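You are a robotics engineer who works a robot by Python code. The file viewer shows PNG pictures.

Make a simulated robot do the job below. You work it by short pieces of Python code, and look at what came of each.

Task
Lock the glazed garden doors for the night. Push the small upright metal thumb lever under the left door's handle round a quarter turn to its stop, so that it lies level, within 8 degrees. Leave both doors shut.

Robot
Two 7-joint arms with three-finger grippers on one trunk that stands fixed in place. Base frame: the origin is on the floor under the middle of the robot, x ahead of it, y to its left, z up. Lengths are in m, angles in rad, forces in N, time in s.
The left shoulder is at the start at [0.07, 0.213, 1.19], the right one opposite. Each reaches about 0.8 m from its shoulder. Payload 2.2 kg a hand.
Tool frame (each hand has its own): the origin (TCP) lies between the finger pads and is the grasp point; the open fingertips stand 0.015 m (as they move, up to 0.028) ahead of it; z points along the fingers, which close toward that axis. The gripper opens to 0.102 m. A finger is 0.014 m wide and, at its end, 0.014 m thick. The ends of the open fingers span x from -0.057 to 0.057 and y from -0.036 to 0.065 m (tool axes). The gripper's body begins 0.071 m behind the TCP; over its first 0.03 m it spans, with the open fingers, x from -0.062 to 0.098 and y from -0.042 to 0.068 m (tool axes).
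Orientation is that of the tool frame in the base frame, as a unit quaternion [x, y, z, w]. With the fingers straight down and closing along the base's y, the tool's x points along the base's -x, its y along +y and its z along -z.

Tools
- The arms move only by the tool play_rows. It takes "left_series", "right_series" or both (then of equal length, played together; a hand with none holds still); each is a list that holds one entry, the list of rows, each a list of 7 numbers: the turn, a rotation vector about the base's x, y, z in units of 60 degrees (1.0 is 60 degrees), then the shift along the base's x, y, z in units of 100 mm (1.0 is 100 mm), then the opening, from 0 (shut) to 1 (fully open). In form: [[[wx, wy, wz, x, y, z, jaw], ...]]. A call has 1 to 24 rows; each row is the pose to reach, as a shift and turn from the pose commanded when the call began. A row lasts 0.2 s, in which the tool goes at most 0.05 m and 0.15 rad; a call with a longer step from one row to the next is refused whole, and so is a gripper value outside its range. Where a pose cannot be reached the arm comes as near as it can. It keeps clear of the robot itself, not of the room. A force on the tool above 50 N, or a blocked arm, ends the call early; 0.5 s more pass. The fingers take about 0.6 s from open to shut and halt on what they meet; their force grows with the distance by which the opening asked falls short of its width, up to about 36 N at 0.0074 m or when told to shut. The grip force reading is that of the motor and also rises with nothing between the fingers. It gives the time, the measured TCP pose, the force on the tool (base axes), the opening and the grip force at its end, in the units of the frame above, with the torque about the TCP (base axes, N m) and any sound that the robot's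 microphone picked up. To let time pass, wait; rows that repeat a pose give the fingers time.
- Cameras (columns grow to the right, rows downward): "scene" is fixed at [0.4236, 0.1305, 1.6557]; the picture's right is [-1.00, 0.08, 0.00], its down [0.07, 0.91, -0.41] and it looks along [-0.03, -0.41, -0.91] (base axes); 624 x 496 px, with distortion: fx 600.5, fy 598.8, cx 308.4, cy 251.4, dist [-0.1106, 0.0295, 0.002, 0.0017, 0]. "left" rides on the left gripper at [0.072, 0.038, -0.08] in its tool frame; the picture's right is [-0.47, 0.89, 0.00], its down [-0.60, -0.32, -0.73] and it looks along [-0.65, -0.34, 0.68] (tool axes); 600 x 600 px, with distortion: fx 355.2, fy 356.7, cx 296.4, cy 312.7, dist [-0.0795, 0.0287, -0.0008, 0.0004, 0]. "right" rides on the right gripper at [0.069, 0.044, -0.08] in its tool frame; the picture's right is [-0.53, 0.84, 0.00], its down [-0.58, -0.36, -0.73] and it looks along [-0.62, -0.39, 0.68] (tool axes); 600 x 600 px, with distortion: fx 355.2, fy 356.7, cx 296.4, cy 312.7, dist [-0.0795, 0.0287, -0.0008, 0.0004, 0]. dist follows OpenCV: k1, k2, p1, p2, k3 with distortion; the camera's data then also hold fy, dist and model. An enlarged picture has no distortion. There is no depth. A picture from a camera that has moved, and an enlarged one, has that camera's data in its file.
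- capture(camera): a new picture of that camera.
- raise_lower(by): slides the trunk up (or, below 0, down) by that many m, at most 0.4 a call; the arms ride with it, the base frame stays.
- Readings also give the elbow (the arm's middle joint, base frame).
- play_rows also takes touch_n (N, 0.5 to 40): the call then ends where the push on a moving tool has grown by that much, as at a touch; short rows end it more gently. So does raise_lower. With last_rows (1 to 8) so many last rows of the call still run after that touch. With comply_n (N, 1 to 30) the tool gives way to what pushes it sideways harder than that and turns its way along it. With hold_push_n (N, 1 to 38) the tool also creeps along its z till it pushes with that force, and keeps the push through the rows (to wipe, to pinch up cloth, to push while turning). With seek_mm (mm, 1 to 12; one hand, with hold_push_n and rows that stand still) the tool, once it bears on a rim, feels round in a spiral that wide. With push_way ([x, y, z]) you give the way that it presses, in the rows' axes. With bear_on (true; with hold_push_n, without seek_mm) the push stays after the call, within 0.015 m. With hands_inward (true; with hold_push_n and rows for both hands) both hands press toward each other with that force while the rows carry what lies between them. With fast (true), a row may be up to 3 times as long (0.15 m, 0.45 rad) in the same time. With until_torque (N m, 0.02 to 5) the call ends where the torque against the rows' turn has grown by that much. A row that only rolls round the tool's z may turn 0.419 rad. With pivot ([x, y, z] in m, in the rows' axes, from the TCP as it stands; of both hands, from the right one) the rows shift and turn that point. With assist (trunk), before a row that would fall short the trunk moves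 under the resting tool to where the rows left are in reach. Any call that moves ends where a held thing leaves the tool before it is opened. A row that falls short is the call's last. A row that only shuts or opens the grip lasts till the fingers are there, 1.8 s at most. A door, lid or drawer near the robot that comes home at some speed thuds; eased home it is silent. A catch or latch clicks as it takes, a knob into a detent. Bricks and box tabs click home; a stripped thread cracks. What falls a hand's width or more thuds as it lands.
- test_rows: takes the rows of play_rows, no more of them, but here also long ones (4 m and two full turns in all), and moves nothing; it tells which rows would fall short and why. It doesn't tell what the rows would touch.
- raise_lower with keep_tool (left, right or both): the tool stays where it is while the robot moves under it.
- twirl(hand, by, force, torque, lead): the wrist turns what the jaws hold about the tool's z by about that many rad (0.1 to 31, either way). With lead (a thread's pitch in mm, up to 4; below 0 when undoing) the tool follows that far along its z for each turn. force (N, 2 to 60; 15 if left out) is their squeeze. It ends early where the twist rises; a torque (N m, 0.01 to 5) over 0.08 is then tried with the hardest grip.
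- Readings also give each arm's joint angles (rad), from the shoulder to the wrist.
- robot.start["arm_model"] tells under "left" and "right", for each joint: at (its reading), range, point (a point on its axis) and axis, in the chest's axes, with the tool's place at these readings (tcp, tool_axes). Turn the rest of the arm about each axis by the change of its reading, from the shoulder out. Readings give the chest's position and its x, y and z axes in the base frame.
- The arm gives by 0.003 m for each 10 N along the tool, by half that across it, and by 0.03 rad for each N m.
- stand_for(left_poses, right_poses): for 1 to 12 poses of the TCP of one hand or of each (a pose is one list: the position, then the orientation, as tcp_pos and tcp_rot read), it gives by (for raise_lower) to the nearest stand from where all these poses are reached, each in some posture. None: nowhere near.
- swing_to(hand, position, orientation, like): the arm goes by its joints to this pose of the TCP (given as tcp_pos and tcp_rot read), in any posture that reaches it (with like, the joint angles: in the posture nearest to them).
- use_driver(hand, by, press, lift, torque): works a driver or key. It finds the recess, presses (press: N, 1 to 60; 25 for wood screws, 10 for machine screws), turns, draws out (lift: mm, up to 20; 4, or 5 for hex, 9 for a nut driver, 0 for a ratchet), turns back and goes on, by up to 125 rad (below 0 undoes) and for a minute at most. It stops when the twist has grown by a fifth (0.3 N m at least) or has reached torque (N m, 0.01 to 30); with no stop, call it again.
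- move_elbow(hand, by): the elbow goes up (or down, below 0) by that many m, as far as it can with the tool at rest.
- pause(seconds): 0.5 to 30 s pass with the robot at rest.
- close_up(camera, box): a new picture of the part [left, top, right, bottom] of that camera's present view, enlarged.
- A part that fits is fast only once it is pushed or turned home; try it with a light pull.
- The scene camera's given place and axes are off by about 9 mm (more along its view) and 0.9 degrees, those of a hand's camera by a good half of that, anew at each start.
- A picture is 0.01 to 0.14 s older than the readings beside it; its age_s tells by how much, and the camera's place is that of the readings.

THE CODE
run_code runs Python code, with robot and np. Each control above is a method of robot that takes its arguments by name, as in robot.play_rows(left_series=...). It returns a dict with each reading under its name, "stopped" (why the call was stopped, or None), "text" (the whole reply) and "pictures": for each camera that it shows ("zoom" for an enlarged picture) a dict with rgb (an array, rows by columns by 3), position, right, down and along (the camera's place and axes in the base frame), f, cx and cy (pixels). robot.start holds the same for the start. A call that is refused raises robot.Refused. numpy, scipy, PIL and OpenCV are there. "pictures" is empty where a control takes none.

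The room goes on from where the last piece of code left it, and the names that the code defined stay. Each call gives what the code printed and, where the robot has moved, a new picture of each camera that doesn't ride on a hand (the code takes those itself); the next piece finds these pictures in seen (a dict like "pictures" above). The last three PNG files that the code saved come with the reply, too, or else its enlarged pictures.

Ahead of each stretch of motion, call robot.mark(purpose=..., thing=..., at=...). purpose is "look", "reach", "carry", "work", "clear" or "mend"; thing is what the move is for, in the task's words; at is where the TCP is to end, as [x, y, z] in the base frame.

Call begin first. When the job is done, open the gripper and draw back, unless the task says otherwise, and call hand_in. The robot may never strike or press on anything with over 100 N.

Request:
begin()

```text
The code runs in /workdir/runs/start0.
time_s: 0.0
left_tcp_pos: [0.4071, 0.074, 1.075]
left_tcp_rot: [0.0, 1.0, -0.002, 0.0]
left_contact_force: [-0.1, -0.1, -0.3]
left_moment: [-0.01, 0.03, 0.01]
left_width: 0.1001
left_grasp_force: 0.0
left_joint angles: [1.618, 0.515, -1.29, 1.936, 1.723, -1.838, 1.449]
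left_elbow: [0.3471, 0.3389, 1.21]
right_tcp_pos: [0.3651, -0.1943, 1.1489]
right_tcp_rot: [0.001, 1.0, 0.0, 0.001]
right_contact_force: [0.6, -0.6, -0.1]
right_moment: [0.03, 0.01, -0.01]
right_width: 0.0995
right_grasp_force: 0.1
right_joint angles: [1.744, 0.878, -1.136, 2.084, -1.166, 1.995, -1.82]
right_elbow: [0.2792, -0.4287, 1.2365]
trunk travel left (down, up): [-0.727, 0.213]
chest position: [-0.0014, 0.0002, 1.1895]
chest axes: [[1.0, -0.0002, 0.0], [0.0002, 1.0, 0.0], [0.0, 0.0, 1.0]]
at 0 s; pictures: scene
```

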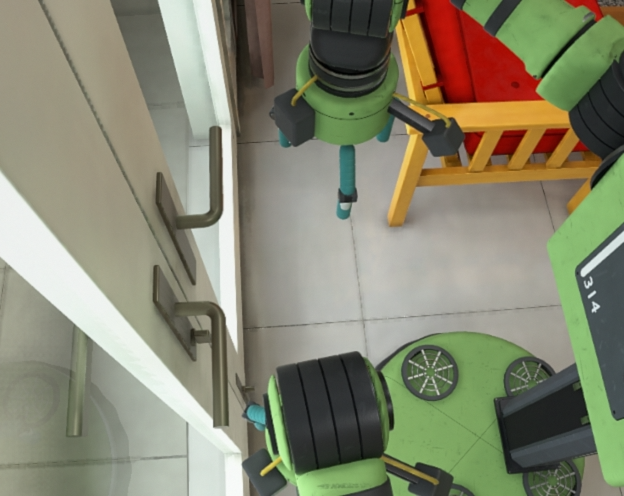

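```python
from PIL import Image
print(robot.start.keys())
print(robot.start['arm_model'])
p=robot.start['pictures']['scene']
print({k:v for k,v in p.items() if k!='rgb'})
z=robot.close_up(camera='scene',box=[140,250,260,380])
print(z['text'])
Z=z['pictures']['zoom']
print({k:v for k,v in Z.items() if k!='rgb'})
Image.fromarray(Z['rgb']).save('z.png')
L0=robot.capture(camera='left')['pictures']['left']
R0=robot.capture(camera='right')['pictures']['right']
Image.fromarray(L0['rgb']).save('l.png')
Image.fromarray(R0['rgb']).save('r.png')
print({k:v for k,v in L0.items() if k!='rgb'})
print({k:v for k,v in R0.items() if k!='rgb'})
```

```text
dict_keys(['stopped', 'text', 'time_s', 'left_tcp_pos', 'left_tcp_rot', 'left_contact_force', 'left_moment', 'left_width', 'left_grasp_force', 'left_joint angles', 'left_elbow', 'right_tcp_pos', 'right_tcp_rot', 'right_contact_force', 'right_moment', 'right_width', 'right_grasp_force', 'right_joint angles', 'right_elbow', 'trunk travel left (down, up)', 'chest position', 'chest axes', 'pictures', 'arm_model'])
{'left': {'at': [1.61827, 0.5147, -1.29015, 1.93522, 1.72229, -1.83783, 1.44862], 'range': [[-1.15192, 2.96706], [-0.40143, 2.56563], [-2.56563, 2.56563], [0.03491, 2.51327], [-2.86234, 2.86234], [-2.00713, 2.00713], [-3.00197, 3.00197]], 'point': [[0.07, 0.1462, 0.0], [0.07, 0.2133, 0.0], [0.1487, 0.2578, 0.0037], [0.3454, 0.3377, 0.0211], [0.3841, 0.2571, 0.0488], [0.4067, 0.0759, 0.099], [0.4067, 0.0759, 0.044]], 'axis': [[0.0, -1.0, 0.0], [-0.0475, 0.0, 0.9989], [-0.8695, -0.4922, -0.0414], [0.1819, -0.2411, -0.9533], [-0.1192, 0.9569, -0.2648], [-0.9923, -0.1235, 0.0002], [0.0001, 0.001, 1.0]], 'slides': [False, False, False, False, False, False, False], 'tcp': [0.4066, 0.0757, -0.1145], 'tool_axes': [[-1.0, -0.0016, 0.0001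], [-0.0016, 1.0, -0.001], [-0.0001, -0.001, -1.0]]}, 'right': {'at': [1.74376, 0.8779, -1.13569, 2.0841, -1.16675, 1.99421, -1.8202], 'range': [[-1.15192, 2.96706], [-0.40143, 2.56563], [-2.56563, 2.56563], [0.03491, 2.51327], [-2.86234, 2.86234], [-2.00713, 2.00713], [-3.00197, 3.00197]], 'point': [[0.07, -0.1462, 0.0], [0.07, -0.2133, 0.0], [0.1269, -0.2829, 0.0099], [0.2774, -0.4287, 0.0485], [0.3221, -0.3612, 0.0956], [0.365, -0.1941, 0.1736], [0.365, -0.194, 0.1186]], 'axis': [[0.0, -1.0, 0.0], [0.1721, 0.0, -0.9851], [0.6292, -0.7694, 0.1099], [-0.4755, -0.2692, 0.8375], [0.2266, 0.8824, 0.4123], [-0.9685, 0.2489, -0.0004], [0.0008, 0.0015, -1.0]], 'slides': [False, False, False, False, False, False, False], 'tcp': [0.3651, -0.1938, -0.0399], 'tool_axes': [[-1.0, 0.0022, -0.0008], [0.0022, 1.0, 0.0015], [0.0008, 0.0015, -1.0]]}}
{'position': array([0.4236, 0.1305, 1.6557]), 'right': array([-0.997,  0.077,  0.   ]), 'down': array([ 0.0702,  0.9085, -0.4119]), 'along': array([-0.0317, -0.4107, -0.9112]), 'f': 600.5, 'cx': 308.4, 'cy': 251.4, 'fy': 598.8, 'dist': array([-0.1106,  0.0295,  0.002 ,  0.0017,  0.    ]), 'model': 'radial', 'age_s': 0.047}
3.76 times; it has an f, cx and cy of its own
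{'position': array([0.4236, 0.1305, 1.6557]), 'right': array([-0.997,  0.077,  0.   ]), 'down': array([ 0.0702,  0.9085, -0.4119]), 'along': array([-0.0317, -0.4107, -0.9112]), 'f': 2257.2, 'cx': 724.0, 'cy': 5.7, 'age_s': 0.047}
{'position': array([0.3343, 0.1143, 1.156 ]), 'right': array([4.638e-01, 8.859e-01, 1.000e-04]), 'down': array([ 0.6044, -0.3164,  0.7311]), 'along': array([ 0.6477, -0.3391, -0.6822]), 'f': 355.2, 'cx': 296.4, 'cy': 312.7, 'fy': 356.7, 'dist': array([-0.0795,  0.0287, -0.0008,  0.0004,  0.    ]), 'model': 'radial', 'age_s': 0.032}
{'position': array([ 0.2962, -0.15  ,  1.231 ]), 'right': array([0.5352, 0.8447, 0.0012]), 'down': array([ 0.5764, -0.3662,  0.7305]), 'along': array([ 0.6175, -0.3903, -0.6828]), 'f': 355.2, 'cx': 296.4, 'cy': 312.7, 'fy': 356.7, 'dist': array([-0.0795,  0.0287, -0.0008,  0.0004,  0.    ]), 'model': 'radial', 'age_s': 0.048}
at 0 s; pictures: z.png, l.png, r.png
```

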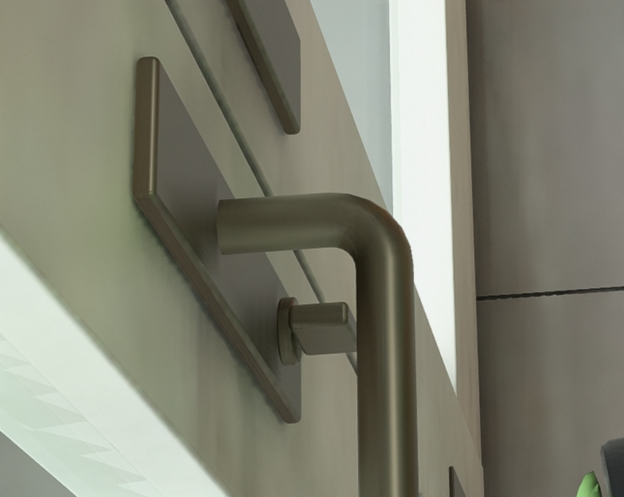

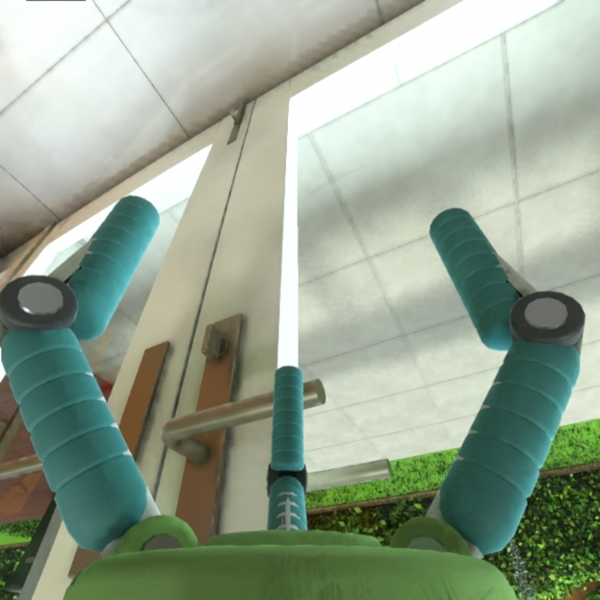

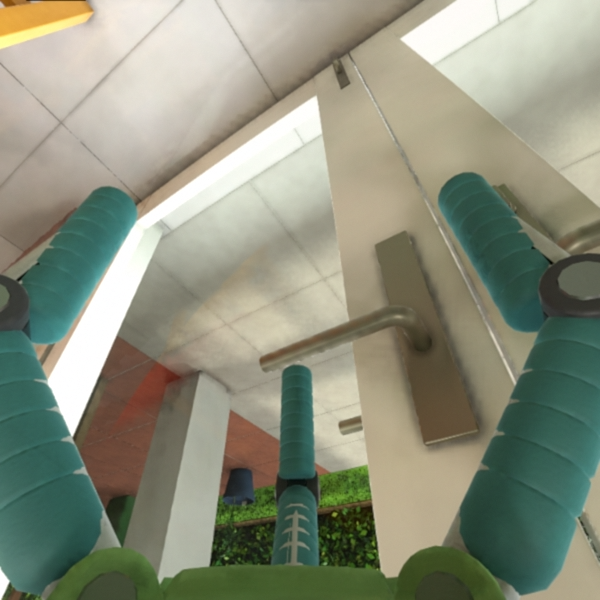

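```python
def cu(cam,box,name):
    r=robot.close_up(camera=cam,box=box); P=r['pictures']['zoom']; Image.fromarray(P['rgb']).save(name); 
    print(name,P['rgb'].shape,{k:v for k,v in P.items() if k!='rgb'}); return P
ZL=cu('left',[170,295,270,395],'zl.png')
ZS=cu('scene',[165,305,245,369],'zs.png')
ZL2=cu('left',[90,300,340,550],'zl2.png')
```

```text
zl.png (600, 600, 3) {'position': array([0.3343, 0.1143, 1.156 ]), 'right': array([4.638e-01, 8.859e-01, 1.000e-04]), 'down': array([ 0.6044, -0.3164,  0.7311]), 'along': array([ 0.6477, -0.3391, -0.6822]), 'f': 2091.5, 'cx': 755.3, 'cy': 107.2, 'age_s': 0.032}
zs.png (497, 624, 3) {'position': array([0.4236, 0.1305, 1.6557]), 'right': array([-0.997,  0.077,  0.   ]), 'down': array([ 0.0702,  0.9085, -0.4119]), 'along': array([-0.0317, -0.4107, -0.9112]), 'f': 4573.6, 'cx': 1106.4, 'cy': -410.2, 'age_s': 0.047}
zl2.png (600, 600, 3) {'position': array([0.3343, 0.1143, 1.156 ]), 'right': array([4.638e-01, 8.859e-01, 1.000e-04]), 'down': array([ 0.6044, -0.3164,  0.7311]), 'along': array([ 0.6477, -0.3391, -0.6822]), 'f': 813.2, 'cx': 496.9, 'cy': 29.9, 'age_s': 0.032}
at 0 s; pictures: zl.png, zs.png, zl2.png
```

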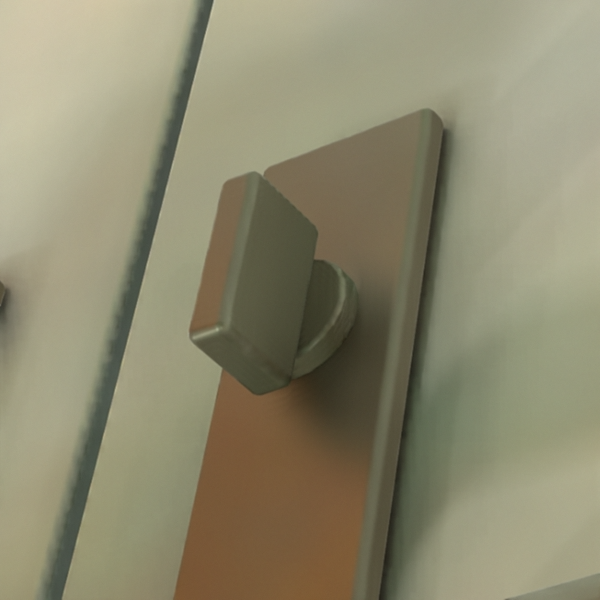

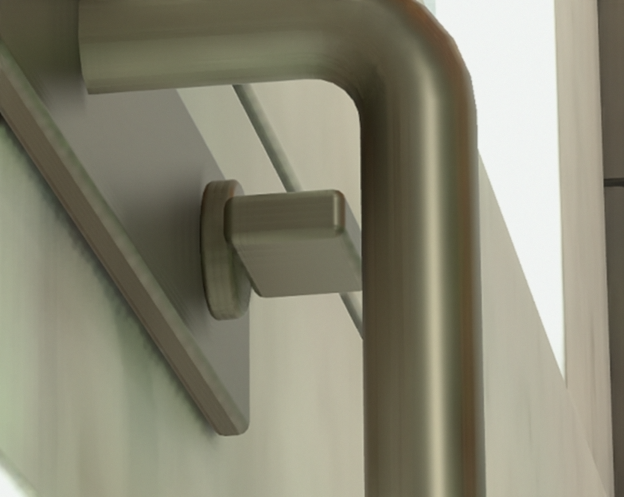

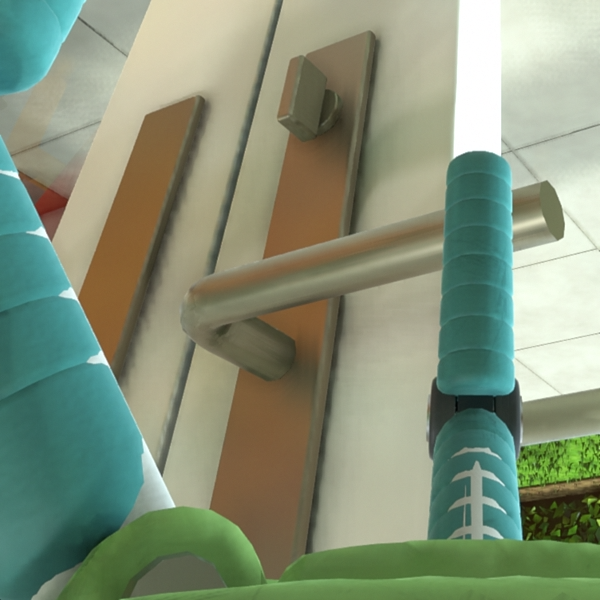

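```python
import cv2
from scipy.spatial.transform import Rotation as Rot
np.set_printoptions(precision=4,suppress=True)
def ray(P,u,v):
    if 'dist' in P:
        K=np.array([[P['f'],0,P['cx']],[0,P['fy'],P['cy']],[0,0,1]])
        x,y=cv2.undistortPoints(np.array([[[u,v]]],float),K,np.array(P['dist']))[0,0]
    else: x,y=(u-P['cx'])/P['f'],(v-P['cy'])/P['f']
    d=np.array(P['right'])*x+np.array(P['down'])*y+np.array(P['along'])
    return np.array(P['position']),d/np.linalg.norm(d)
def tri(*rs):
    A=np.zeros((3,3));b=np.zeros(3)
    for o,d in rs:
        M=np.eye(3)-np.outer(d,d);A+=M;b+=M@o
    X=np.linalg.solve(A,b)
    return X,[round(float(np.linalg.norm(np.cross(X-o,d))),4) for o,d in rs]
def proj(P,X):
    d=np.array(X)-P['position']; x,y,z=d@P['right'],d@P['down'],d@P['along']
    return np.array([P['cx']+P['f']*x/z,P['cy']+P.get('fy',P['f'])*y/z])
S0=robot.start['pictures']['scene']
for n,a,b in [('top out -y',(343,192),(190,335)),('top out +y',(341,232),(224,327)),('top in +y',(229,238),(292,382)),('top in -y',(228,197),(258,394)),('bot in +y',(258,296),(318,232)),('plate bot +y',(246,430),(428,110))]:
    print(n,*tri(ray(ZS,*a),ray(ZL,*b)))
print('handle end',*tri(ray(S0,221,425),ray(ZL2,552,210)))
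print('handle root',*tri(ray(Z,219,227),ray(ZL2,278,358)))
print('R plate bot +y',*tri(ray(Z,297,132),ray(ZL2,199,96),ray(R0,407,232)))
print('R plate top +y',*tri(ray(S0,160,205),ray(R0,478,431)))
print('R plate top -y',*tri(ray(S0,161,172),ray(R0,424,444)))
print('R handle end',*tri(ray(S0,215,128),ray(R0,263,364)))
print('floor bolt',*tri(ray(S0,244,388),ray(R0,337,66),ray(L0,235,113)))
ZR=cu('right',[440,140,600,300],'zr.png')
ZS3=cu('scene',[120,100,320,260],'zs3.png')
```

```text
top out -y [ 0.5283 -0.0889  0.9569] [0.0007, 0.0007]
top out +y [ 0.5285 -0.0822  0.9575] [0.0007, 0.0007]
top in +y [ 0.5463 -0.0827  0.9566] [0.0008, 0.0008]
top in -y [ 0.5464 -0.0895  0.9567] [0.0007, 0.0007]
bot in +y [ 0.5468 -0.0828  0.9246] [0.0003, 0.0003]
plate bot +y [ 0.5535 -0.068   0.8966] [0.0002, 0.0002]
handle end [0.5041 0.0399 1.0472] [0.0014, 0.0014]
handle root [ 0.5509 -0.0859  1.0465] [0.0007, 0.0007]
R plate bot +y [ 0.5516 -0.1687  0.9009] [0.0035, 0.0012, 0.003]
R plate top +y [ 0.5495 -0.1673  1.1314] [0.0009, 0.0009]
R plate top -y [ 0.5495 -0.2051  1.1317] [0.0017, 0.0017]
R handle end [ 0.5051 -0.3194  1.0461] [0.0015, 0.0015]
floor bolt [ 0.5518 -0.1853  0.1076] [0.0157, 0.0095, 0.0089]
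zr.png (600, 600, 3) {'position': array([ 0.2962, -0.15  ,  1.231 ]), 'right': array([0.5352, 0.8447, 0.0012]), 'down': array([ 0.5764, -0.3662,  0.7305]), 'along': array([ 0.6175, -0.3903, -0.6828]), 'f': 1223.0, 'cx': -500.5, 'cy': 633.2, 'age_s': 0.048}
zs3.png (497, 624, 3) {'position': array([0.4236, 0.1305, 1.6557]), 'right': array([-0.997,  0.077,  0.   ]), 'down': array([ 0.0702,  0.9085, -0.4119]), 'along': array([-0.0317, -0.4107, -0.9112]), 'f': 1821.3, 'cx': 586.0, 'cy': 470.4, 'age_s': 0.047}
at 0 s; pictures: zr.png, zs3.png
```

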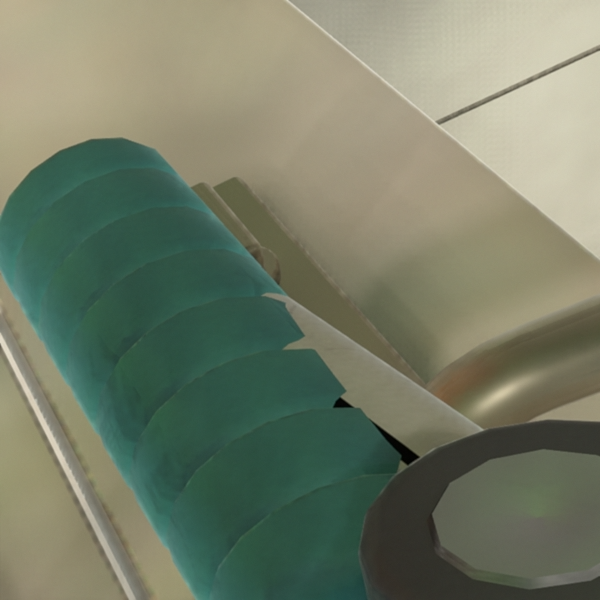

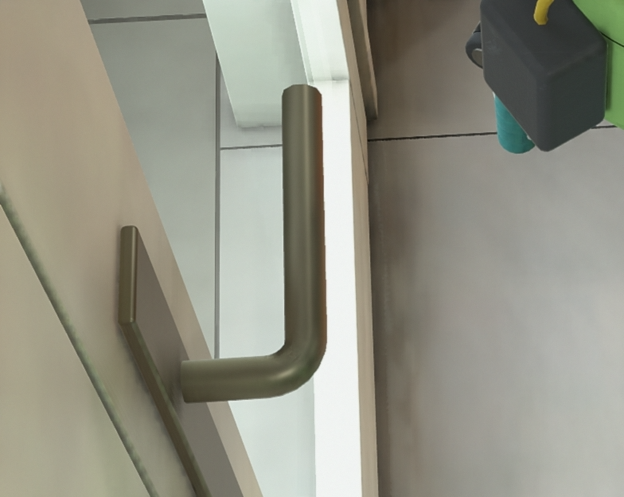

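```python
def onx(P,u,v,x):
    o,d=ray(P,u,v); return o+d*(x-o[0])/d[0]
from scipy.optimize import least_squares
def circ(pts):
    r=least_squares(lambda p:np.hypot(pts[:,1]-p[0],pts[:,2]-p[1])-p[2],[-0.086,0.94,0.011]); return r.x,r.fun
pl=np.array([onx(ZL,u,v,0.547) for u,v in [(316,260),(331,265),(342,279),(345,297),(338,318),(322,338),(300,355)]])
print(pl,circ(pl))
ps=np.array([onx(ZS,u,v,0.547) for u,v in [(232,180),(242,188),(220,200),(216,235),(221,280),(236,316),(248,305),(251,290)]])
print(ps,circ(ps))
for u,v in [(229,238),(228,197),(258,296)]: print(onx(ZS,u,v,0.5465))
for u,v in [(292,382),(258,394),(318,232)]: print(onx(ZL,u,v,0.5465))
st=robot.start
p0=np.array(st['right_tcp_pos']);R0q=Rot.from_quat(st['right_tcp_rot'])
Rg=Rot.from_matrix(np.array([[0,0,-1],[0,1,0],[1,0,0]],float).T)
def row(pc,Rc,p,R,j): return list((R*Rc.inv()).as_rotvec()/np.radians(60))+list((np.array(p)-pc)*10)+[j]
pg=np.array([0.515,-0.088,0.941]);pp=pg-[0.05,0,0]
for s in (1,-1):
    rows=[row(p0,R0q,pp,Rg,0.4),row(p0,R0q,pg,Rg,0.4),row(p0,R0q,pg,Rot.from_rotvec([s*0.8,0,0])*Rg,0.4),row(p0,R0q,pg,Rot.from_rotvec([s*1.65,0,0])*Rg,0.4)]
    t=robot.test_rows(right_series=[rows]); print(t)
```

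```text
[[ 0.547  -0.0819  0.931 ]
 [ 0.547  -0.0783  0.9334]
 [ 0.547  -0.0754  0.9375]
 [ 0.547  -0.0741  0.9418]
 [ 0.547  -0.0748  0.9459]
 [ 0.547  -0.0775  0.9491]
 [ 0.547  -0.0816  0.9511]] (array([-0.0846,  0.9414,  0.0104]), array([ 0.0003, -0.0003, -0.0004,  0.0001,  0.0004,  0.    , -0.0002]))
[[ 0.547  -0.0959  0.9472]
 [ 0.547  -0.0974  0.9379]
 [ 0.547  -0.0893  0.958 ]
 [ 0.547  -0.0826  0.9615]
 [ 0.547  -0.0766  0.957 ]
 [ 0.547  -0.0745  0.9434]
 [ 0.547  -0.0794  0.9322]
 [ 0.547  -0.0827  0.9293]] (array([-0.0849,  0.9452,  0.0138]), array([-0.0027,  0.0007, -0.0003,  0.0026,  0.0005, -0.0033,  0.0003,
        0.0022]))
[ 0.5465 -0.0846  0.9527]
[ 0.5465 -0.0911  0.9537]
[ 0.5465 -0.0827  0.9256]
[ 0.5465 -0.0818  0.9568]
[ 0.5465 -0.0886  0.9569]
[ 0.5465 -0.0821  0.9251]
{'stopped': None, 'text': 'right hand would fall short: row 1, 2, 3, 4 (row 1: joint 4 at its end (1 is at the shoulder); short by 0.162 m and 0.995 rad; another posture of the arm reaches the last pose; with assist the robot looks for a place from which the rows are in reach)', 'right hand would fall short': 'row 1, 2, 3, 4 (row 1: joint 4 at its end (1 is at the shoulder); short by 0.162 m and 0.995 rad; another posture of the arm reaches the last pose; with assist the robot looks for a place from which the rows are in reach)', 'pictures': {}}
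{'stopped': None, 'text': 'right hand would fall short: row 1, 2, 3, 4 (row 1: joint 4 at its end (1 is at the shoulder); short by 0.162 m and 0.995 rad; another posture of the arm reaches the last pose; with assist the robot looks for a place from which the rows are in reach)', 'right hand would fall short': 'row 1, 2, 3, 4 (row 1: joint 4 at its end (1 is at the shoulder); short by 0.162 m and 0.995 rad; another posture of the arm reaches the last pose; with assist the robot looks for a place from which the rows are in reach)', 'pictures': {}}
at 0 s; pictures: scene
```

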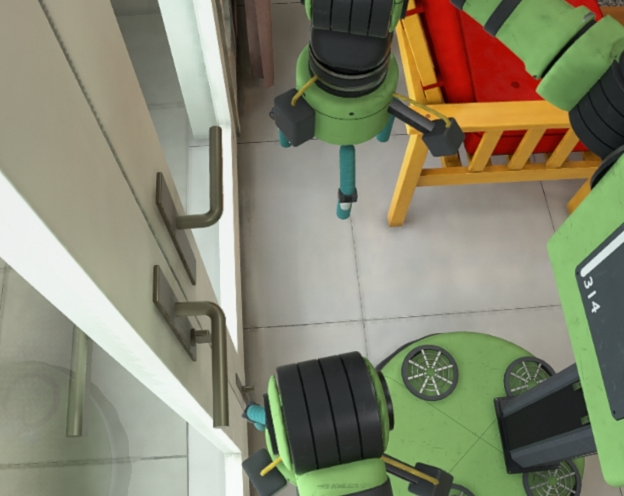

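```python
AM=robot.start['arm_model']; chest=np.array(st['chest position'])
def fk(h,q,ch=None,full=False):
    ch=chest if ch is None else ch
    m=AM[h]; R=np.eye(3); t=np.zeros(3); pts=[]
    for i in range(7):
        a=np.array(m['axis'][i]);a/=np.linalg.norm(a);p=np.array(m['point'][i])
        pts.append(R@p+t+ch)
        Ri=Rot.from_rotvec(a*(q[i]-m['at'][i])).as_matrix()
        t=R@(p-Ri@p)+t; R=R@Ri
    P=R@np.array(m['tcp'])+t+ch; RR=Rot.from_matrix(R@np.array(m['tool_axes']).T)
    return (P,RR,pts) if full else (P,RR)
def ik(h,p,R,q0,ch=None,w=0.003):
    rg=np.array(AM[h]['range'])
    def f(q):
        P,RR=fk(h,q,ch); return np.r_[P-p,0.3*(RR*R.inv()).as_rotvec(),w*(q-q0)]
    r=least_squares(f,np.clip(q0,rg[:,0]+1e-3,rg[:,1]-1e-3),bounds=(rg[:,0],rg[:,1]))
    return r.x,np.linalg.norm(r.fun[:6])
for h in ('right','left'):
    q=np.array(st[h+'_joint angles']);pa=np.array(st[h+'_tcp_pos']);Ra=Rot.from_quat(st[h+'_tcp_rot'])
    print(h,fk(h,q)[0],pa)
    rv=(Rg*Ra.inv()).as_rotvec()
    for s in np.linspace(0,1,11)[1:]:
        q,e=ik(h,pa+(pp-pa)*s,Rot.from_rotvec(rv*s)*Ra,q); print(round(s,1),q,round(e,4),fk(h,q,full=True)[2][3])
    q,e=ik(h,pg,Rg,q);print(q,e,fk(h,q,full=True)[2][3])
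pl0=np.array(st['left_tcp_pos']);Rl0=Rot.from_quat(st['left_tcp_rot'])
for s in (1,-1):
    rows=[row(pl0,Rl0,pp,Rg,0.4),row(pl0,Rl0,pg,Rg,0.4),row(pl0,Rl0,pg,Rot.from_rotvec([s*0.8,0,0])*Rg,0.4),row(pl0,Rl0,pg,Rot.from_rotvec([s*1.65,0,0])*Rg,0.4)]
    print(robot.test_rows(left_series=[rows])['text'])
```

```text
right [ 0.3635 -0.1938  1.1496] [ 0.3651 -0.1943  1.1489]
0.1 [ 1.7077  0.8964 -1.1464  2.2106 -1.3301  1.9029 -1.7881] 0.0 [ 0.2738 -0.4323  1.2297]
0.2 [ 1.6655  0.9057 -1.1726  2.3373 -1.5144  1.8256 -1.7284] 0.0 [ 0.2735 -0.4341  1.2201]
0.3 [ 1.6129  0.9013 -1.2233  2.4543 -1.7381  1.7739 -1.6506] 0.0 [ 0.2763 -0.4328  1.208 ]
0.4 [ 1.551   0.8637 -1.3049  2.5133 -1.9975  1.7571 -1.5854] 0.0084 [ 0.2857 -0.4244  1.1927]
0.5 [ 1.4803  0.7944 -1.4201  2.5133 -2.2941  1.7619 -1.5334] 0.0233 [ 0.2996 -0.4084  1.1728]
0.6 [ 1.3903  0.7277 -1.5791  2.5133 -2.6638  1.7865 -1.466 ] 0.0275 [ 0.3089 -0.3923  1.1454]
0.7 [ 1.7728  0.5129 -2.2226  2.5133 -2.8623  1.7348 -0.9477] 0.0159 [ 0.3405 -0.3412  1.2273]
0.8 [ 1.9169  0.1212 -2.5656  2.4679 -2.8623  1.8338 -0.4598] 0.0051 [ 0.3602 -0.2341  1.269 ]
0.9 [ 1.7755 -0.0023 -2.5656  2.3156 -2.8623  1.998  -0.4276] 0.0231 [ 0.3687 -0.1968  1.2271]
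1.0 [ 1.7014 -0.0753 -2.5656  2.1348 -2.8623  2.0071 -0.4375] 0.0483 [ 0.3687 -0.1748  1.2046]
[ 1.7058 -0.0667 -2.5656  2.0108 -2.8623  1.9231 -0.4684] 0.04968133620908488 [ 0.369  -0.1774  1.2059]
left [0.4049 0.076  1.0749] [0.4071 0.074  1.075 ]
0.1 [ 1.6126  0.4842 -1.329   2.0223  1.5603 -1.7805  1.5251] 0.0 [0.348  0.3292 1.2081]
0.2 [ 1.604   0.4466 -1.385   2.1068  1.3822 -1.7477  1.6201] 0.0 [0.3525 0.3183 1.2043]
0.3 [ 1.5917  0.3947 -1.461   2.1725  1.186  -1.7405  1.7218] 0.0 [0.3578 0.3031 1.1987]
0.4 [ 1.5755  0.3281 -1.5577  2.2123  0.9768 -1.7581  1.8228] 0.0 [0.3633 0.2835 1.1913]
0.5 [ 1.5558  0.2483 -1.6728  2.2195  0.7643 -1.7948  1.9174] 0.0 [0.3679 0.2598 1.1821]
0.6 [ 1.5325  0.1573 -1.7993  2.1892  0.5606 -1.8426  2.003 ] 0.0 [0.3704 0.233  1.1715]
0.7 [ 1.5033  0.0582 -1.928   2.1193  0.3771 -1.8942  2.0788] 0.0 [0.3699 0.2041 1.1591]
0.8 [ 1.4645 -0.045  -2.0518  2.0099  0.2199 -1.9432  2.1443] 0.0 [0.3656 0.1744 1.1445]
0.9 [ 1.4123 -0.1481 -2.168   1.862   0.0894 -1.9838  2.1991] 0.0 [0.3571 0.1454 1.1271]
1.0 [ 1.3086 -0.221  -2.2445  1.6744 -0.0777 -2.0071  2.1942] 0.0001 [0.3434 0.1254 1.0973]
[ 1.3389 -0.1915 -2.2323  1.5503 -0.07   -1.8419  2.2011] 1.0380564894388323e-05 [0.3485 0.1337 1.1053]
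every row is in reach
every row is in reach
at 0 s; pictures: scene
```

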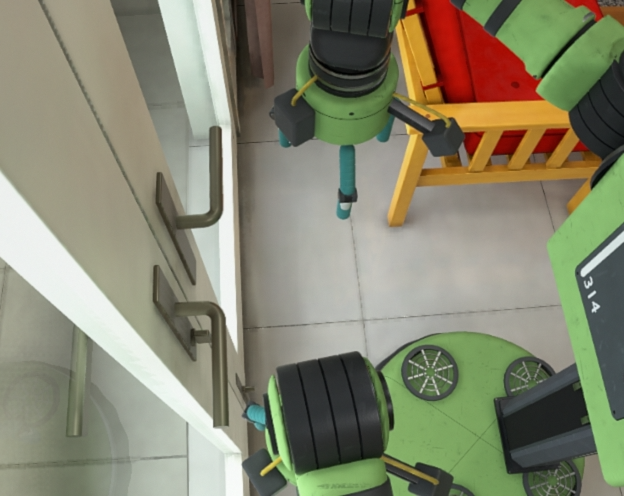

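```python
def ike(h,p,R,q0,ez,ch=None):
    rg=np.array(AM[h]['range'])
    def f(q):
        P,RR,pts=fk(h,q,ch,True); return np.r_[P-p,0.3*(RR*R.inv()).as_rotvec(),0.1*(pts[3][2]-ez),0.0005*(q-q0)]
    r=least_squares(f,np.clip(q0,rg[:,0]+1e-3,rg[:,1]-1e-3),bounds=(rg[:,0],rg[:,1]))
    return r.x,np.linalg.norm(r.fun[:6])
qq=q.copy()
for ez in np.arange(1.12,0.88,-0.03):
    qq,e=ike('left',pg,Rg,qq,ez); print(qq,round(e,4),fk('left',qq,full=True)[2][3])
rng=np.random.default_rng(0)
for h in ('right',):
    rg=np.array(AM[h]['range']);S=[]
    for i in range(30):
        qq,e=ike(h,pg,Rg,rng.uniform(rg[:,0],rg[:,1]),0.98)
        if e<1e-3 and not any(np.abs(qq-s).max()<0.2 for s in S): S.append(qq);print(h,qq,fk(h,qq,full=True)[2][3])
print(robot.stand_for(left_poses=[list(pp)+list(Rg.as_quat()),list(pg)+list(Rg.as_quat())])['text'])
```

```text
[ 1.3935 -0.236  -2.2969  1.5503  0.0218 -1.8436  2.2787] 0.0 [0.3489 0.122  1.12  ]
[ 1.2814 -0.1505 -2.1654  1.5502 -0.162  -1.8331  2.1236] 0.0 [0.3464 0.1447 1.0901]
[ 1.1652 -0.0831 -2.032   1.5502 -0.3339 -1.7977  1.98  ] 0.0 [0.3377 0.1628 1.0601]
[ 1.0419 -0.0322 -1.8928  1.5502 -0.4967 -1.7399  1.8463] 0.0 [0.3235 0.1765 1.0301]
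[ 0.908   0.0016 -1.743   1.5502 -0.6545 -1.6589  1.7206] 0.0 [0.3034 0.1856 1.0001]
[ 0.7577  0.015  -1.5758  1.5502 -0.8133 -1.55    1.6001] 0.0 [0.2761 0.1892 0.9701]
[ 0.5786 -0.0021 -1.3766  1.5502 -0.9864 -1.3982  1.4793] 0.0 [0.2382 0.1847 0.9401]
[ 0.3124 -0.098  -1.0769  1.5502 -1.2353 -1.1253  1.3381] 0.0 [0.1731 0.1588 0.9105]
[ 0.1584 -0.1981 -0.899   1.5507 -1.3925 -0.9355  1.28  ] 0.0001 [0.1322 0.1321 0.9047]
right [ 0.6584  0.5887 -1.4612  1.9982  2.2769  1.3948 -1.506 ] [ 0.2342 -0.3568  0.9805]
right [-0.2691 -0.4014 -0.1568  1.9978 -0.2638 -0.1856 -0.1675] [ 0.0226 -0.0912  0.916 ]
right [-0.2581 -0.3442 -0.1961  1.9972  2.6115  0.2098 -3.002 ] [ 0.0238 -0.1061  0.9097]
right [ 0.6538  0.5882 -1.4557  1.9975 -0.8665 -1.391   1.6332] [ 0.2334 -0.3567  0.9798]
right [-0.269  -0.4014 -0.1583  1.9977  2.8623  0.1861  2.9889] [ 0.0226 -0.0911  0.9161]
by: 0.0
at 0 s; pictures: scene
```

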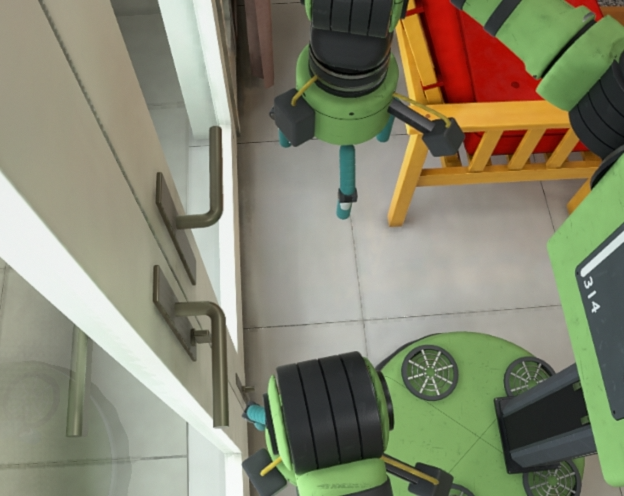

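```python
pp=np.array([0.482,-0.0895,0.941])
N=18; rows=[]; rv=(Rg*Rl0.inv()).as_rotvec()
hand_pts=np.array([[x,y,z] for x in(-0.062,0.062) for y in(-0.042,0.068) for z in(0.02,-0.04,-0.1)]+[[-0.1,y,z] for y in(-0.05,0.06) for z in(-0.09,-0.14)])
for i in range(1,N+1):
    u=i/N; s=3*u*u-2*u**3
    p=pl0+(pp-pl0)*s; p[0]=pl0[0]+(pp[0]-pl0[0])*s**2.5-0.02*s*(1-s)
    R=Rot.from_rotvec(rv*s)*Rl0
    j=1-0.56*min(1,u*2)
    rows.append(row(pl0,Rl0,p,R,j))
    W=R.apply(hand_pts)+p
    d=np.sqrt((W[:,0]-0.505)**2+(W[:,2]-1.047)**2).min()-0.01
    print(i,p,round(j,2),round(d,3))
print(robot.test_rows(left_series=[rows])['text'])
```

```text
1 [0.4069 0.0725 1.0738] 0.94 0.027
2 [0.4065 0.0684 1.0704] 0.88 0.026
3 [0.4058 0.0619 1.0651] 0.81 0.026
4 [0.4053 0.0534 1.0581] 0.75 0.025
5 [0.4052 0.0432 1.0497] 0.69 0.025
6 [0.4058 0.0316 1.0403] 0.63 0.024
7 [0.4075 0.0191 1.03  ] 0.56 0.024
8 [0.4106 0.0058 1.0191] 0.5 0.024
9 [ 0.4153 -0.0077  1.008 ] 0.44 0.023
10 [ 0.4217 -0.0213  0.9969] 0.44 0.022
11 [ 0.4295 -0.0346  0.986 ] 0.44 0.022
12 [ 0.4386 -0.0471  0.9757] 0.44 0.022
13 [ 0.4485 -0.0587  0.9663] 0.44 0.023
14 [ 0.4584 -0.0689  0.9579] 0.44 0.025
15 [ 0.4675 -0.0774  0.9509] 0.44 0.028
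16 [ 0.4751 -0.0839  0.9456] 0.44 0.031
17 [ 0.4802 -0.088   0.9422] 0.44 0.033
18 [ 0.482  -0.0895  0.941 ] 0.44 0.034
every row is in reach
at 0 s; pictures: scene
```

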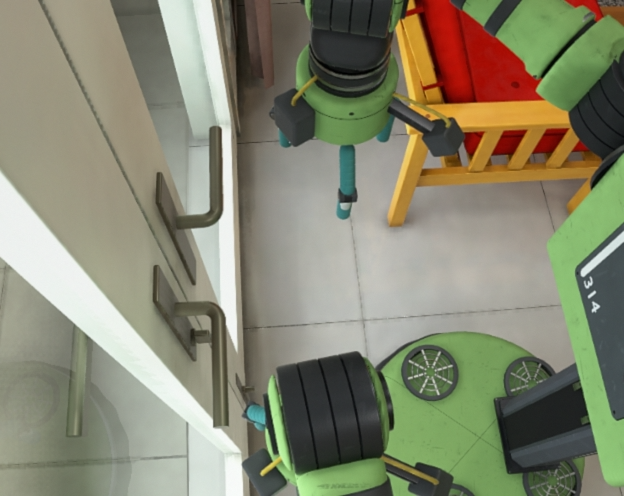

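```python
robot.mark(purpose='reach',thing='thumb lever under the left door handle',at=[float(v) for v in pp])
r=robot.play_rows(left_series=[[[float(v) for v in w] for w in rows]])
print(r['text'])
pc=pp.copy();Rc=Rg
L1=robot.capture(camera='left')['pictures']['left'];Image.fromarray(L1['rgb']).save('l1.png')
print({k:v for k,v in L1.items() if k!='rgb'})
c=proj(L1,[0.535,-0.086,0.941]);print(c)
ZL3=cu('left',[int(c[0]-90),int(c[1]-70),int(c[0]+90),int(c[1]+110)],'zl3.png')
ZS4=cu('scene',[170,290,290,386],'zs4.png')
```

```text
time_s: 4.2
left_tcp_pos: [0.482, -0.087, 0.9425]
left_tcp_rot: [-0.001, 0.707, -0.001, 0.708]
left_contact_force: [0.6, 0.3, -0.8]
left_moment: [-0.01, -0.02, 0.01]
left_width: 0.0428
left_grasp_force: 0.0
left_joint angles: [1.363, -0.244, -2.286, 1.642, 0.0, -1.963, 2.264]
left_elbow: [0.3477, 0.1164, 1.113]
right_tcp_pos: [0.3651, -0.1942, 1.1489]
right_tcp_rot: [0.001, 1.0, 0.0, 0.001]
right_contact_force: [0.1, -0.6, -0.2]
right_moment: [-0.01, 0.01, -0.01]
right_width: 0.0995
right_grasp_force: 0.0
right_joint angles: [1.742, 0.878, -1.136, 2.086, -1.168, 1.993, -1.82]
right_elbow: [0.2792, -0.4287, 1.2365]
left joints allow a turn about the tool's z of: [5.411, -1.571]
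trunk travel left (down, up): [-0.727, 0.213]
chest position: [-0.0014, 0.0003, 1.1899]
chest axes: [[1.0, 0.0, 0.0], [0.0, 1.0, -0.0001], [0.0, 0.0001, 1.0]]
{'position': array([ 0.4006, -0.0504,  0.8703]), 'right': array([-0.0018,  0.8865,  0.4626]), 'down': array([-0.7331, -0.3158,  0.6024]), 'along': array([ 0.6801, -0.338 ,  0.6505]), 'f': 355.2, 'cx': 296.4, 'cy': 312.7, 'fy': 356.7, 'dist': array([-0.0795,  0.0287, -0.0008,  0.0004,  0.    ]), 'model': 'radial', 'age_s': 0.048}
[298.55   206.0053]
zl3.png (600, 600, 3) {'position': array([ 0.4006, -0.0504,  0.8703]), 'right': array([-0.0018,  0.8865,  0.4626]), 'down': array([-0.7331, -0.3158,  0.6024]), 'along': array([ 0.6801, -0.338 ,  0.6505]), 'f': 1158.0, 'cx': 294.8, 'cy': 587.5, 'age_s': 0.048}
zs4.png (497, 624, 3) {'position': array([0.4236, 0.1305, 1.6557]), 'right': array([-0.997,  0.077,  0.   ]), 'down': array([ 0.0702,  0.9085, -0.4119]), 'along': array([-0.0317, -0.4107, -0.9112]), 'f': 3053.1, 'cx': 714.7, 'cy': -196.9, 'age_s': 0.063}
at 4 s; pictures: scene, l1.png, zl3.png, zs4.png
```

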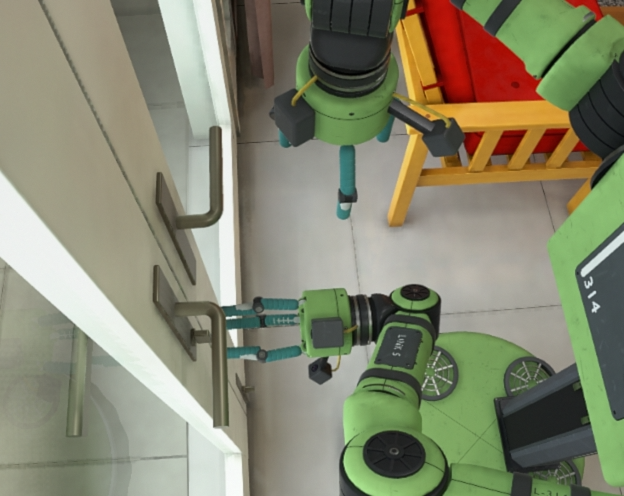

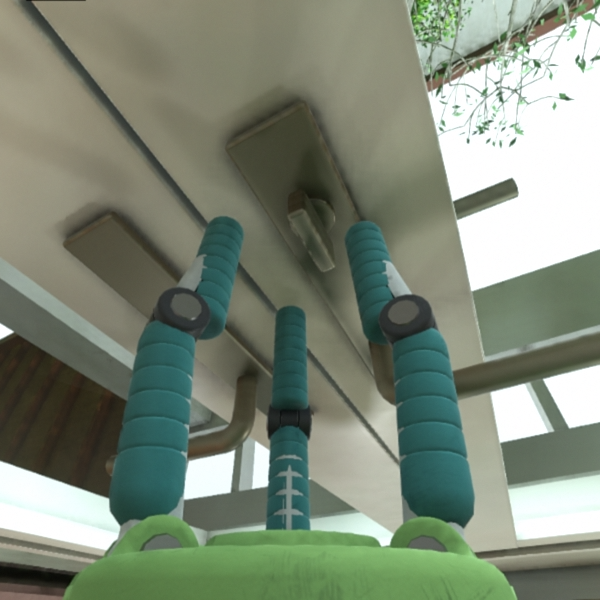

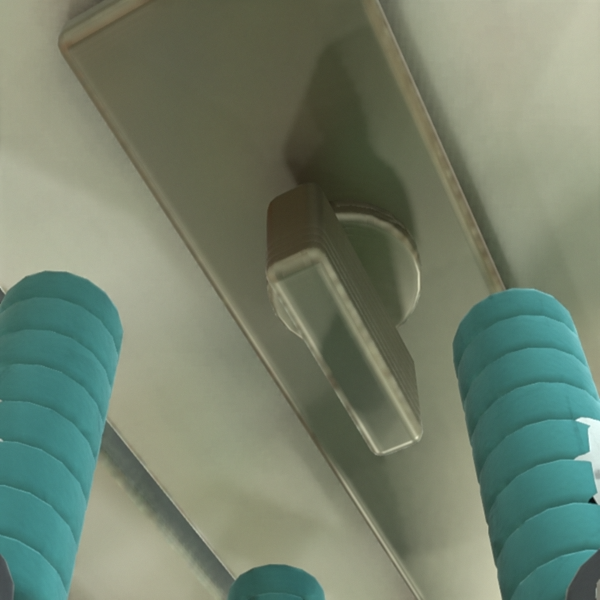

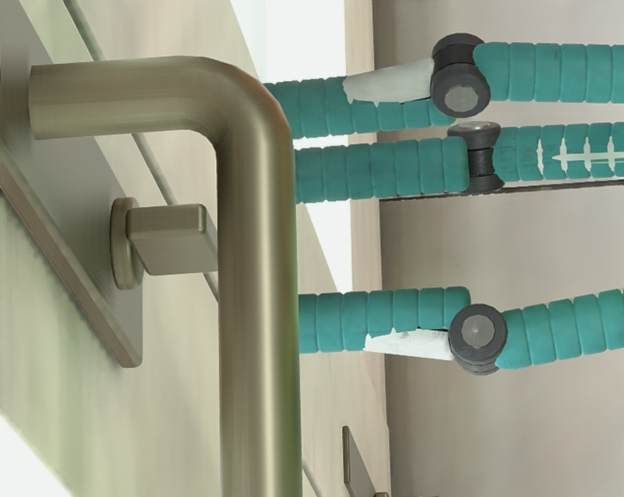

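```python
r1=r
ZF=cu('left',[180,200,400,420],'zf.png')
ZF2=cu('left',[260,175,360,275],'zf2.png')
R1=robot.capture(camera='right')['pictures']['right'];Image.fromarray(R1['rgb']).save('r1.png')
for n,a,b in [('top out -y',(379,457),(190,335)),('top out +y',(423,438),(224,327)),('bot out -y',(267,270),(224,181)),('bot out +y',(319,251),(256,172)),('bot in +y',(315,183),(318,232)),('plate bot -y',(61,45),(266,168))]:
    print(n,*tri(ray(ZL3,*a),ray(ZL,*b)))
```

```text
zf.png (600, 600, 3) {'position': array([ 0.4006, -0.0504,  0.8703]), 'right': array([-0.0018,  0.8865,  0.4626]), 'down': array([-0.7331, -0.3158,  0.6024]), 'along': array([ 0.6801, -0.338 ,  0.6505]), 'f': 954.5, 'cx': 317.9, 'cy': 306.9, 'age_s': 0.048}
zf2.png (600, 600, 3) {'position': array([ 0.4006, -0.0504,  0.8703]), 'right': array([-0.0018,  0.8865,  0.4626]), 'down': array([-0.7331, -0.3158,  0.6024]), 'along': array([ 0.6801, -0.338 ,  0.6505]), 'f': 2104.1, 'cx': 218.4, 'cy': 822.5, 'age_s': 0.048}
top out -y [ 0.5204 -0.0844  0.9646] [0.0035, 0.0035]
top out +y [ 0.5211 -0.0782  0.9649] [0.0034, 0.0034]
bot out -y [ 0.5209 -0.0846  0.9332] [0.0032, 0.0032]
bot out +y [ 0.5211 -0.0781  0.9339] [0.0032, 0.0032]
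bot in +y [ 0.538  -0.0784  0.9342] [0.0034, 0.0034]
plate bot -y [ 0.5436 -0.0987  0.9071] [0.0033, 0.0033]
at 4 s; pictures: zf.png, zf2.png, r1.png
```

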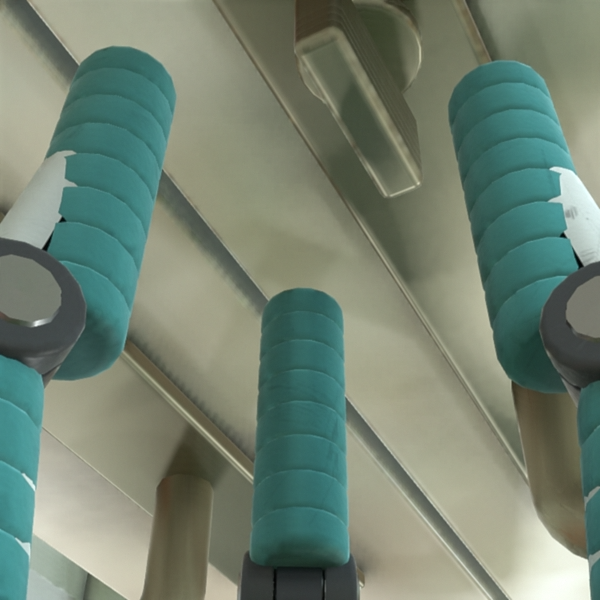

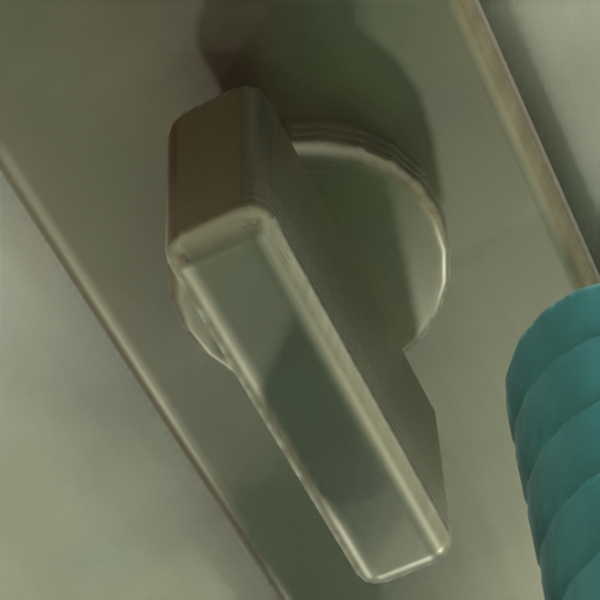

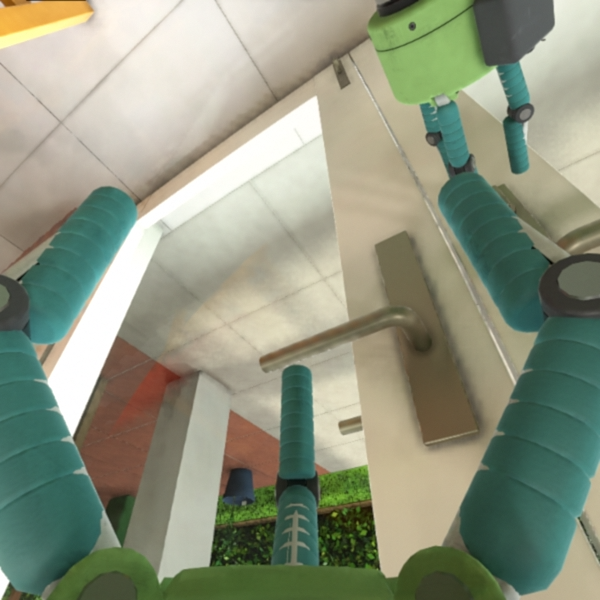

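```python
def teal(P):
    a=cv2.GaussianBlur(P['rgb'],(3,3),0).astype(float)
    return (((a[...,1]+a[...,2])/2-a[...,0])/(a.sum(2)/3+1)>0.2).astype(np.uint8)
def cont(P,cond,step):
    cs,_=cv2.findContours(teal(P),cv2.RETR_EXTERNAL,cv2.CHAIN_APPROX_NONE)
    pts=np.vstack([c[:,0] for c in cs if len(c)>100]); pts=np.array([p for p in pts if cond(*p)]); return pts[::step]
T0=(np.array(st['left_tcp_pos']),Rot.from_quat(st['left_tcp_rot']),st['left_width'])
T1=(np.array(r1['left_tcp_pos']),Rot.from_quat(r1['left_tcp_rot']),r1['left_width'])
FO=[(ZF,'L',1,-30,cont(ZF,lambda u,v:u<200 and (v<145 or (v<320 and u>120)),12)),
    (ZF,'L',1,90,cont(ZF,lambda u,v:u>420 and (v<160 or (v<340 and u<505)),12)),
    (ZF,'L',1,210,cont(ZF,lambda u,v:230<u<370 and 270<v<520,14)),
    (L0,'L',0,-30,cont(L0,lambda u,v:80<u<170 and 185<v<300 and (v<232 or u>158-(v-225)*0.55-8),6)),
    (L0,'L',0,90,cont(L0,lambda u,v:420<u<510 and 195<v<310 and (v<243 or u<431+(v-235)*0.48+8),6)),
    (L0,'L',0,210,cont(L0,lambda u,v:265<u<310 and 360<v<455,7)),
    (ZS4,'S',1,90,cont(ZS4,lambda u,v:(305<u<440 and 280<v<300) or (305<u<355 and 345<v<360),12)),
    (ZS4,'S',1,210,cont(ZS4,lambda u,v:(305<u<440 and 190<v<210),12)),
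    (ZS4,'S',1,-30,cont(ZS4,lambda u,v:(275<u<335 and 70<v<88),8))]
ims={}
for P,c,k,a,pts in FO:
    im=ims.setdefault(id(P),P['rgb'].copy())
    for u,v in pts: cv2.circle(im,(int(u),int(v)),2,(255,0,0),-1)
Image.fromarray(np.hstack([cv2.resize(i,(600,600)) for i in ims.values()])).save('c.png')
def corr(P,d):
    B=np.array([P['right'],P['down'],P['along']]).T
    B2=B@Rot.from_rotvec(d[3:]).as_matrix()
    Q=dict(P);Q.update(position=P['position']+B@d[:3],right=B2[:,0],down=B2[:,1],along=B2[:,2]);return Q
def rays(P,pts): 
    return np.array(P['position']),np.array([ray(P,u,v)[1] for u,v in pts])
def minsdf(o,D,c,sdf):
    t0=(D@(c-o))[:,None]; lo=t0-0.06;hi=t0+0.06
    for _ in range(45):
        a=lo+(hi-lo)*0.382;b=lo+(hi-lo)*0.618
        m=(sdf(o+D*a)<sdf(o+D*b))[:,None]; hi=np.where(m,b,hi);lo=np.where(m,lo,a)
    return sdf(o+D*(lo+hi)/2)
def boxsdf(c,R,h,rr):
    def f(X):
        q=np.abs((X-c)@R)-(h-rr); return np.linalg.norm(np.maximum(q,0),axis=1)+np.minimum(q.max(1),0)-rr
    return f
LO=[(ZF2,'L',[(168,170),(167,230),(205,103),(225,93),(280,124),(330,215),(420,380),(441,465),(448,525),(410,573),(390,581),(330,526),(280,445),(245,388)]),
    (ZL,'L',[(217,210),(196,305),(240,175),(280,193),(305,217),(313,262),(299,343),(275,390),(210,358),(240,384)]),
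    (ZS,'S',[(260,194),(320,190),(224,220),(242,268),(290,296),(340,293),(355,216)])]
def res(x):
    dL,dS=x[:6],x[6:12]; c=x[12:15];h=x[15:18]; fr,ro0,ro1,z0,z1,cr=x[18:24]
    out=[dL[:3]/0.003,dL[3:]/0.006,dS[:3]/np.array([0.005,0.005,0.008]),dS[3:]/0.01,[(fr-0.007)/0.0003,ro0/0.001,ro1/0.001,(z0-0.015)/0.001,(z1-0.027)/0.002,(cr-0.003)/0.001],x[24:27]/0.001,x[27:30]/0.003]
    for P,cn,k,a,pts in FO:
        Q=corr(P,dL if cn=='L' else dS);o,D=rays(Q,pts)
        p,R,w=(T0,T1)[k];Rm=R.as_matrix(); rad=w/2+0.007+(ro0,ro1)[k]; zt=(z0,z1)[k]
        cc=np.array([rad*np.cos(np.radians(a)),rad*np.sin(np.radians(a)),0])
        def f(X):
            Y=(X-p)@Rm-cc; q=np.c_[np.hypot(Y[:,0],Y[:,1])-(fr-cr),Y[:,2]-(zt-cr)]
            return np.linalg.norm(np.maximum(q,0),axis=1)+np.minimum(q.max(1),0)-cr
        out.append(minsdf(o,D,p+Rm@cc,f)/0.0008)
    for P,cn,pts in LO:
        Q=corr(P,dL if cn=='L' else dS)
        if P is ZL: Q=corr(Q,x[24:30])
        o,D=rays(Q,pts)
        out.append(minsdf(o,D,c,boxsdf(c,np.eye(3),h,0.0015))/0.0003)
    return np.concatenate(out)
x0=np.r_[np.zeros(12),0.533,-0.082,0.946,0.009,0.0037,0.0165,0.007,0,0,0.015,0.027,0.003,np.zeros(6)]
sol=least_squares(res,x0,x_scale=0.002,diff_step=None,loss='soft_l1',max_nfev=25)
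x=sol.x;sd=np.sqrt(np.diag(np.linalg.inv(sol.jac.T@sol.jac)))
print('L',x[:6],'S',x[6:12]);print('lever',x[12:15],sd[12:15],'half',x[15:18]);print('finger',x[18:24],x[24:],np.sqrt(np.mean(sol.fun**2)))
```

```text
L [ 0.0019 -0.0006 -0.0025  0.018  -0.005   0.0183] S [-0.0064 -0.1127  0.1463 -0.2181 -0.0045 -0.0169]
lever [ 0.523  -0.0794  0.9445] [0.0018 0.0007 0.0013] half [0.0082 0.004  0.016 ]
finger [ 0.0065 -0.0014 -0.0008  0.0153  0.0231  0.0027] [-0.0022  0.0004  0.0006 -0.0016 -0.0051  0.    ] 4.012980313815668
at 4 s; pictures: c.png
```

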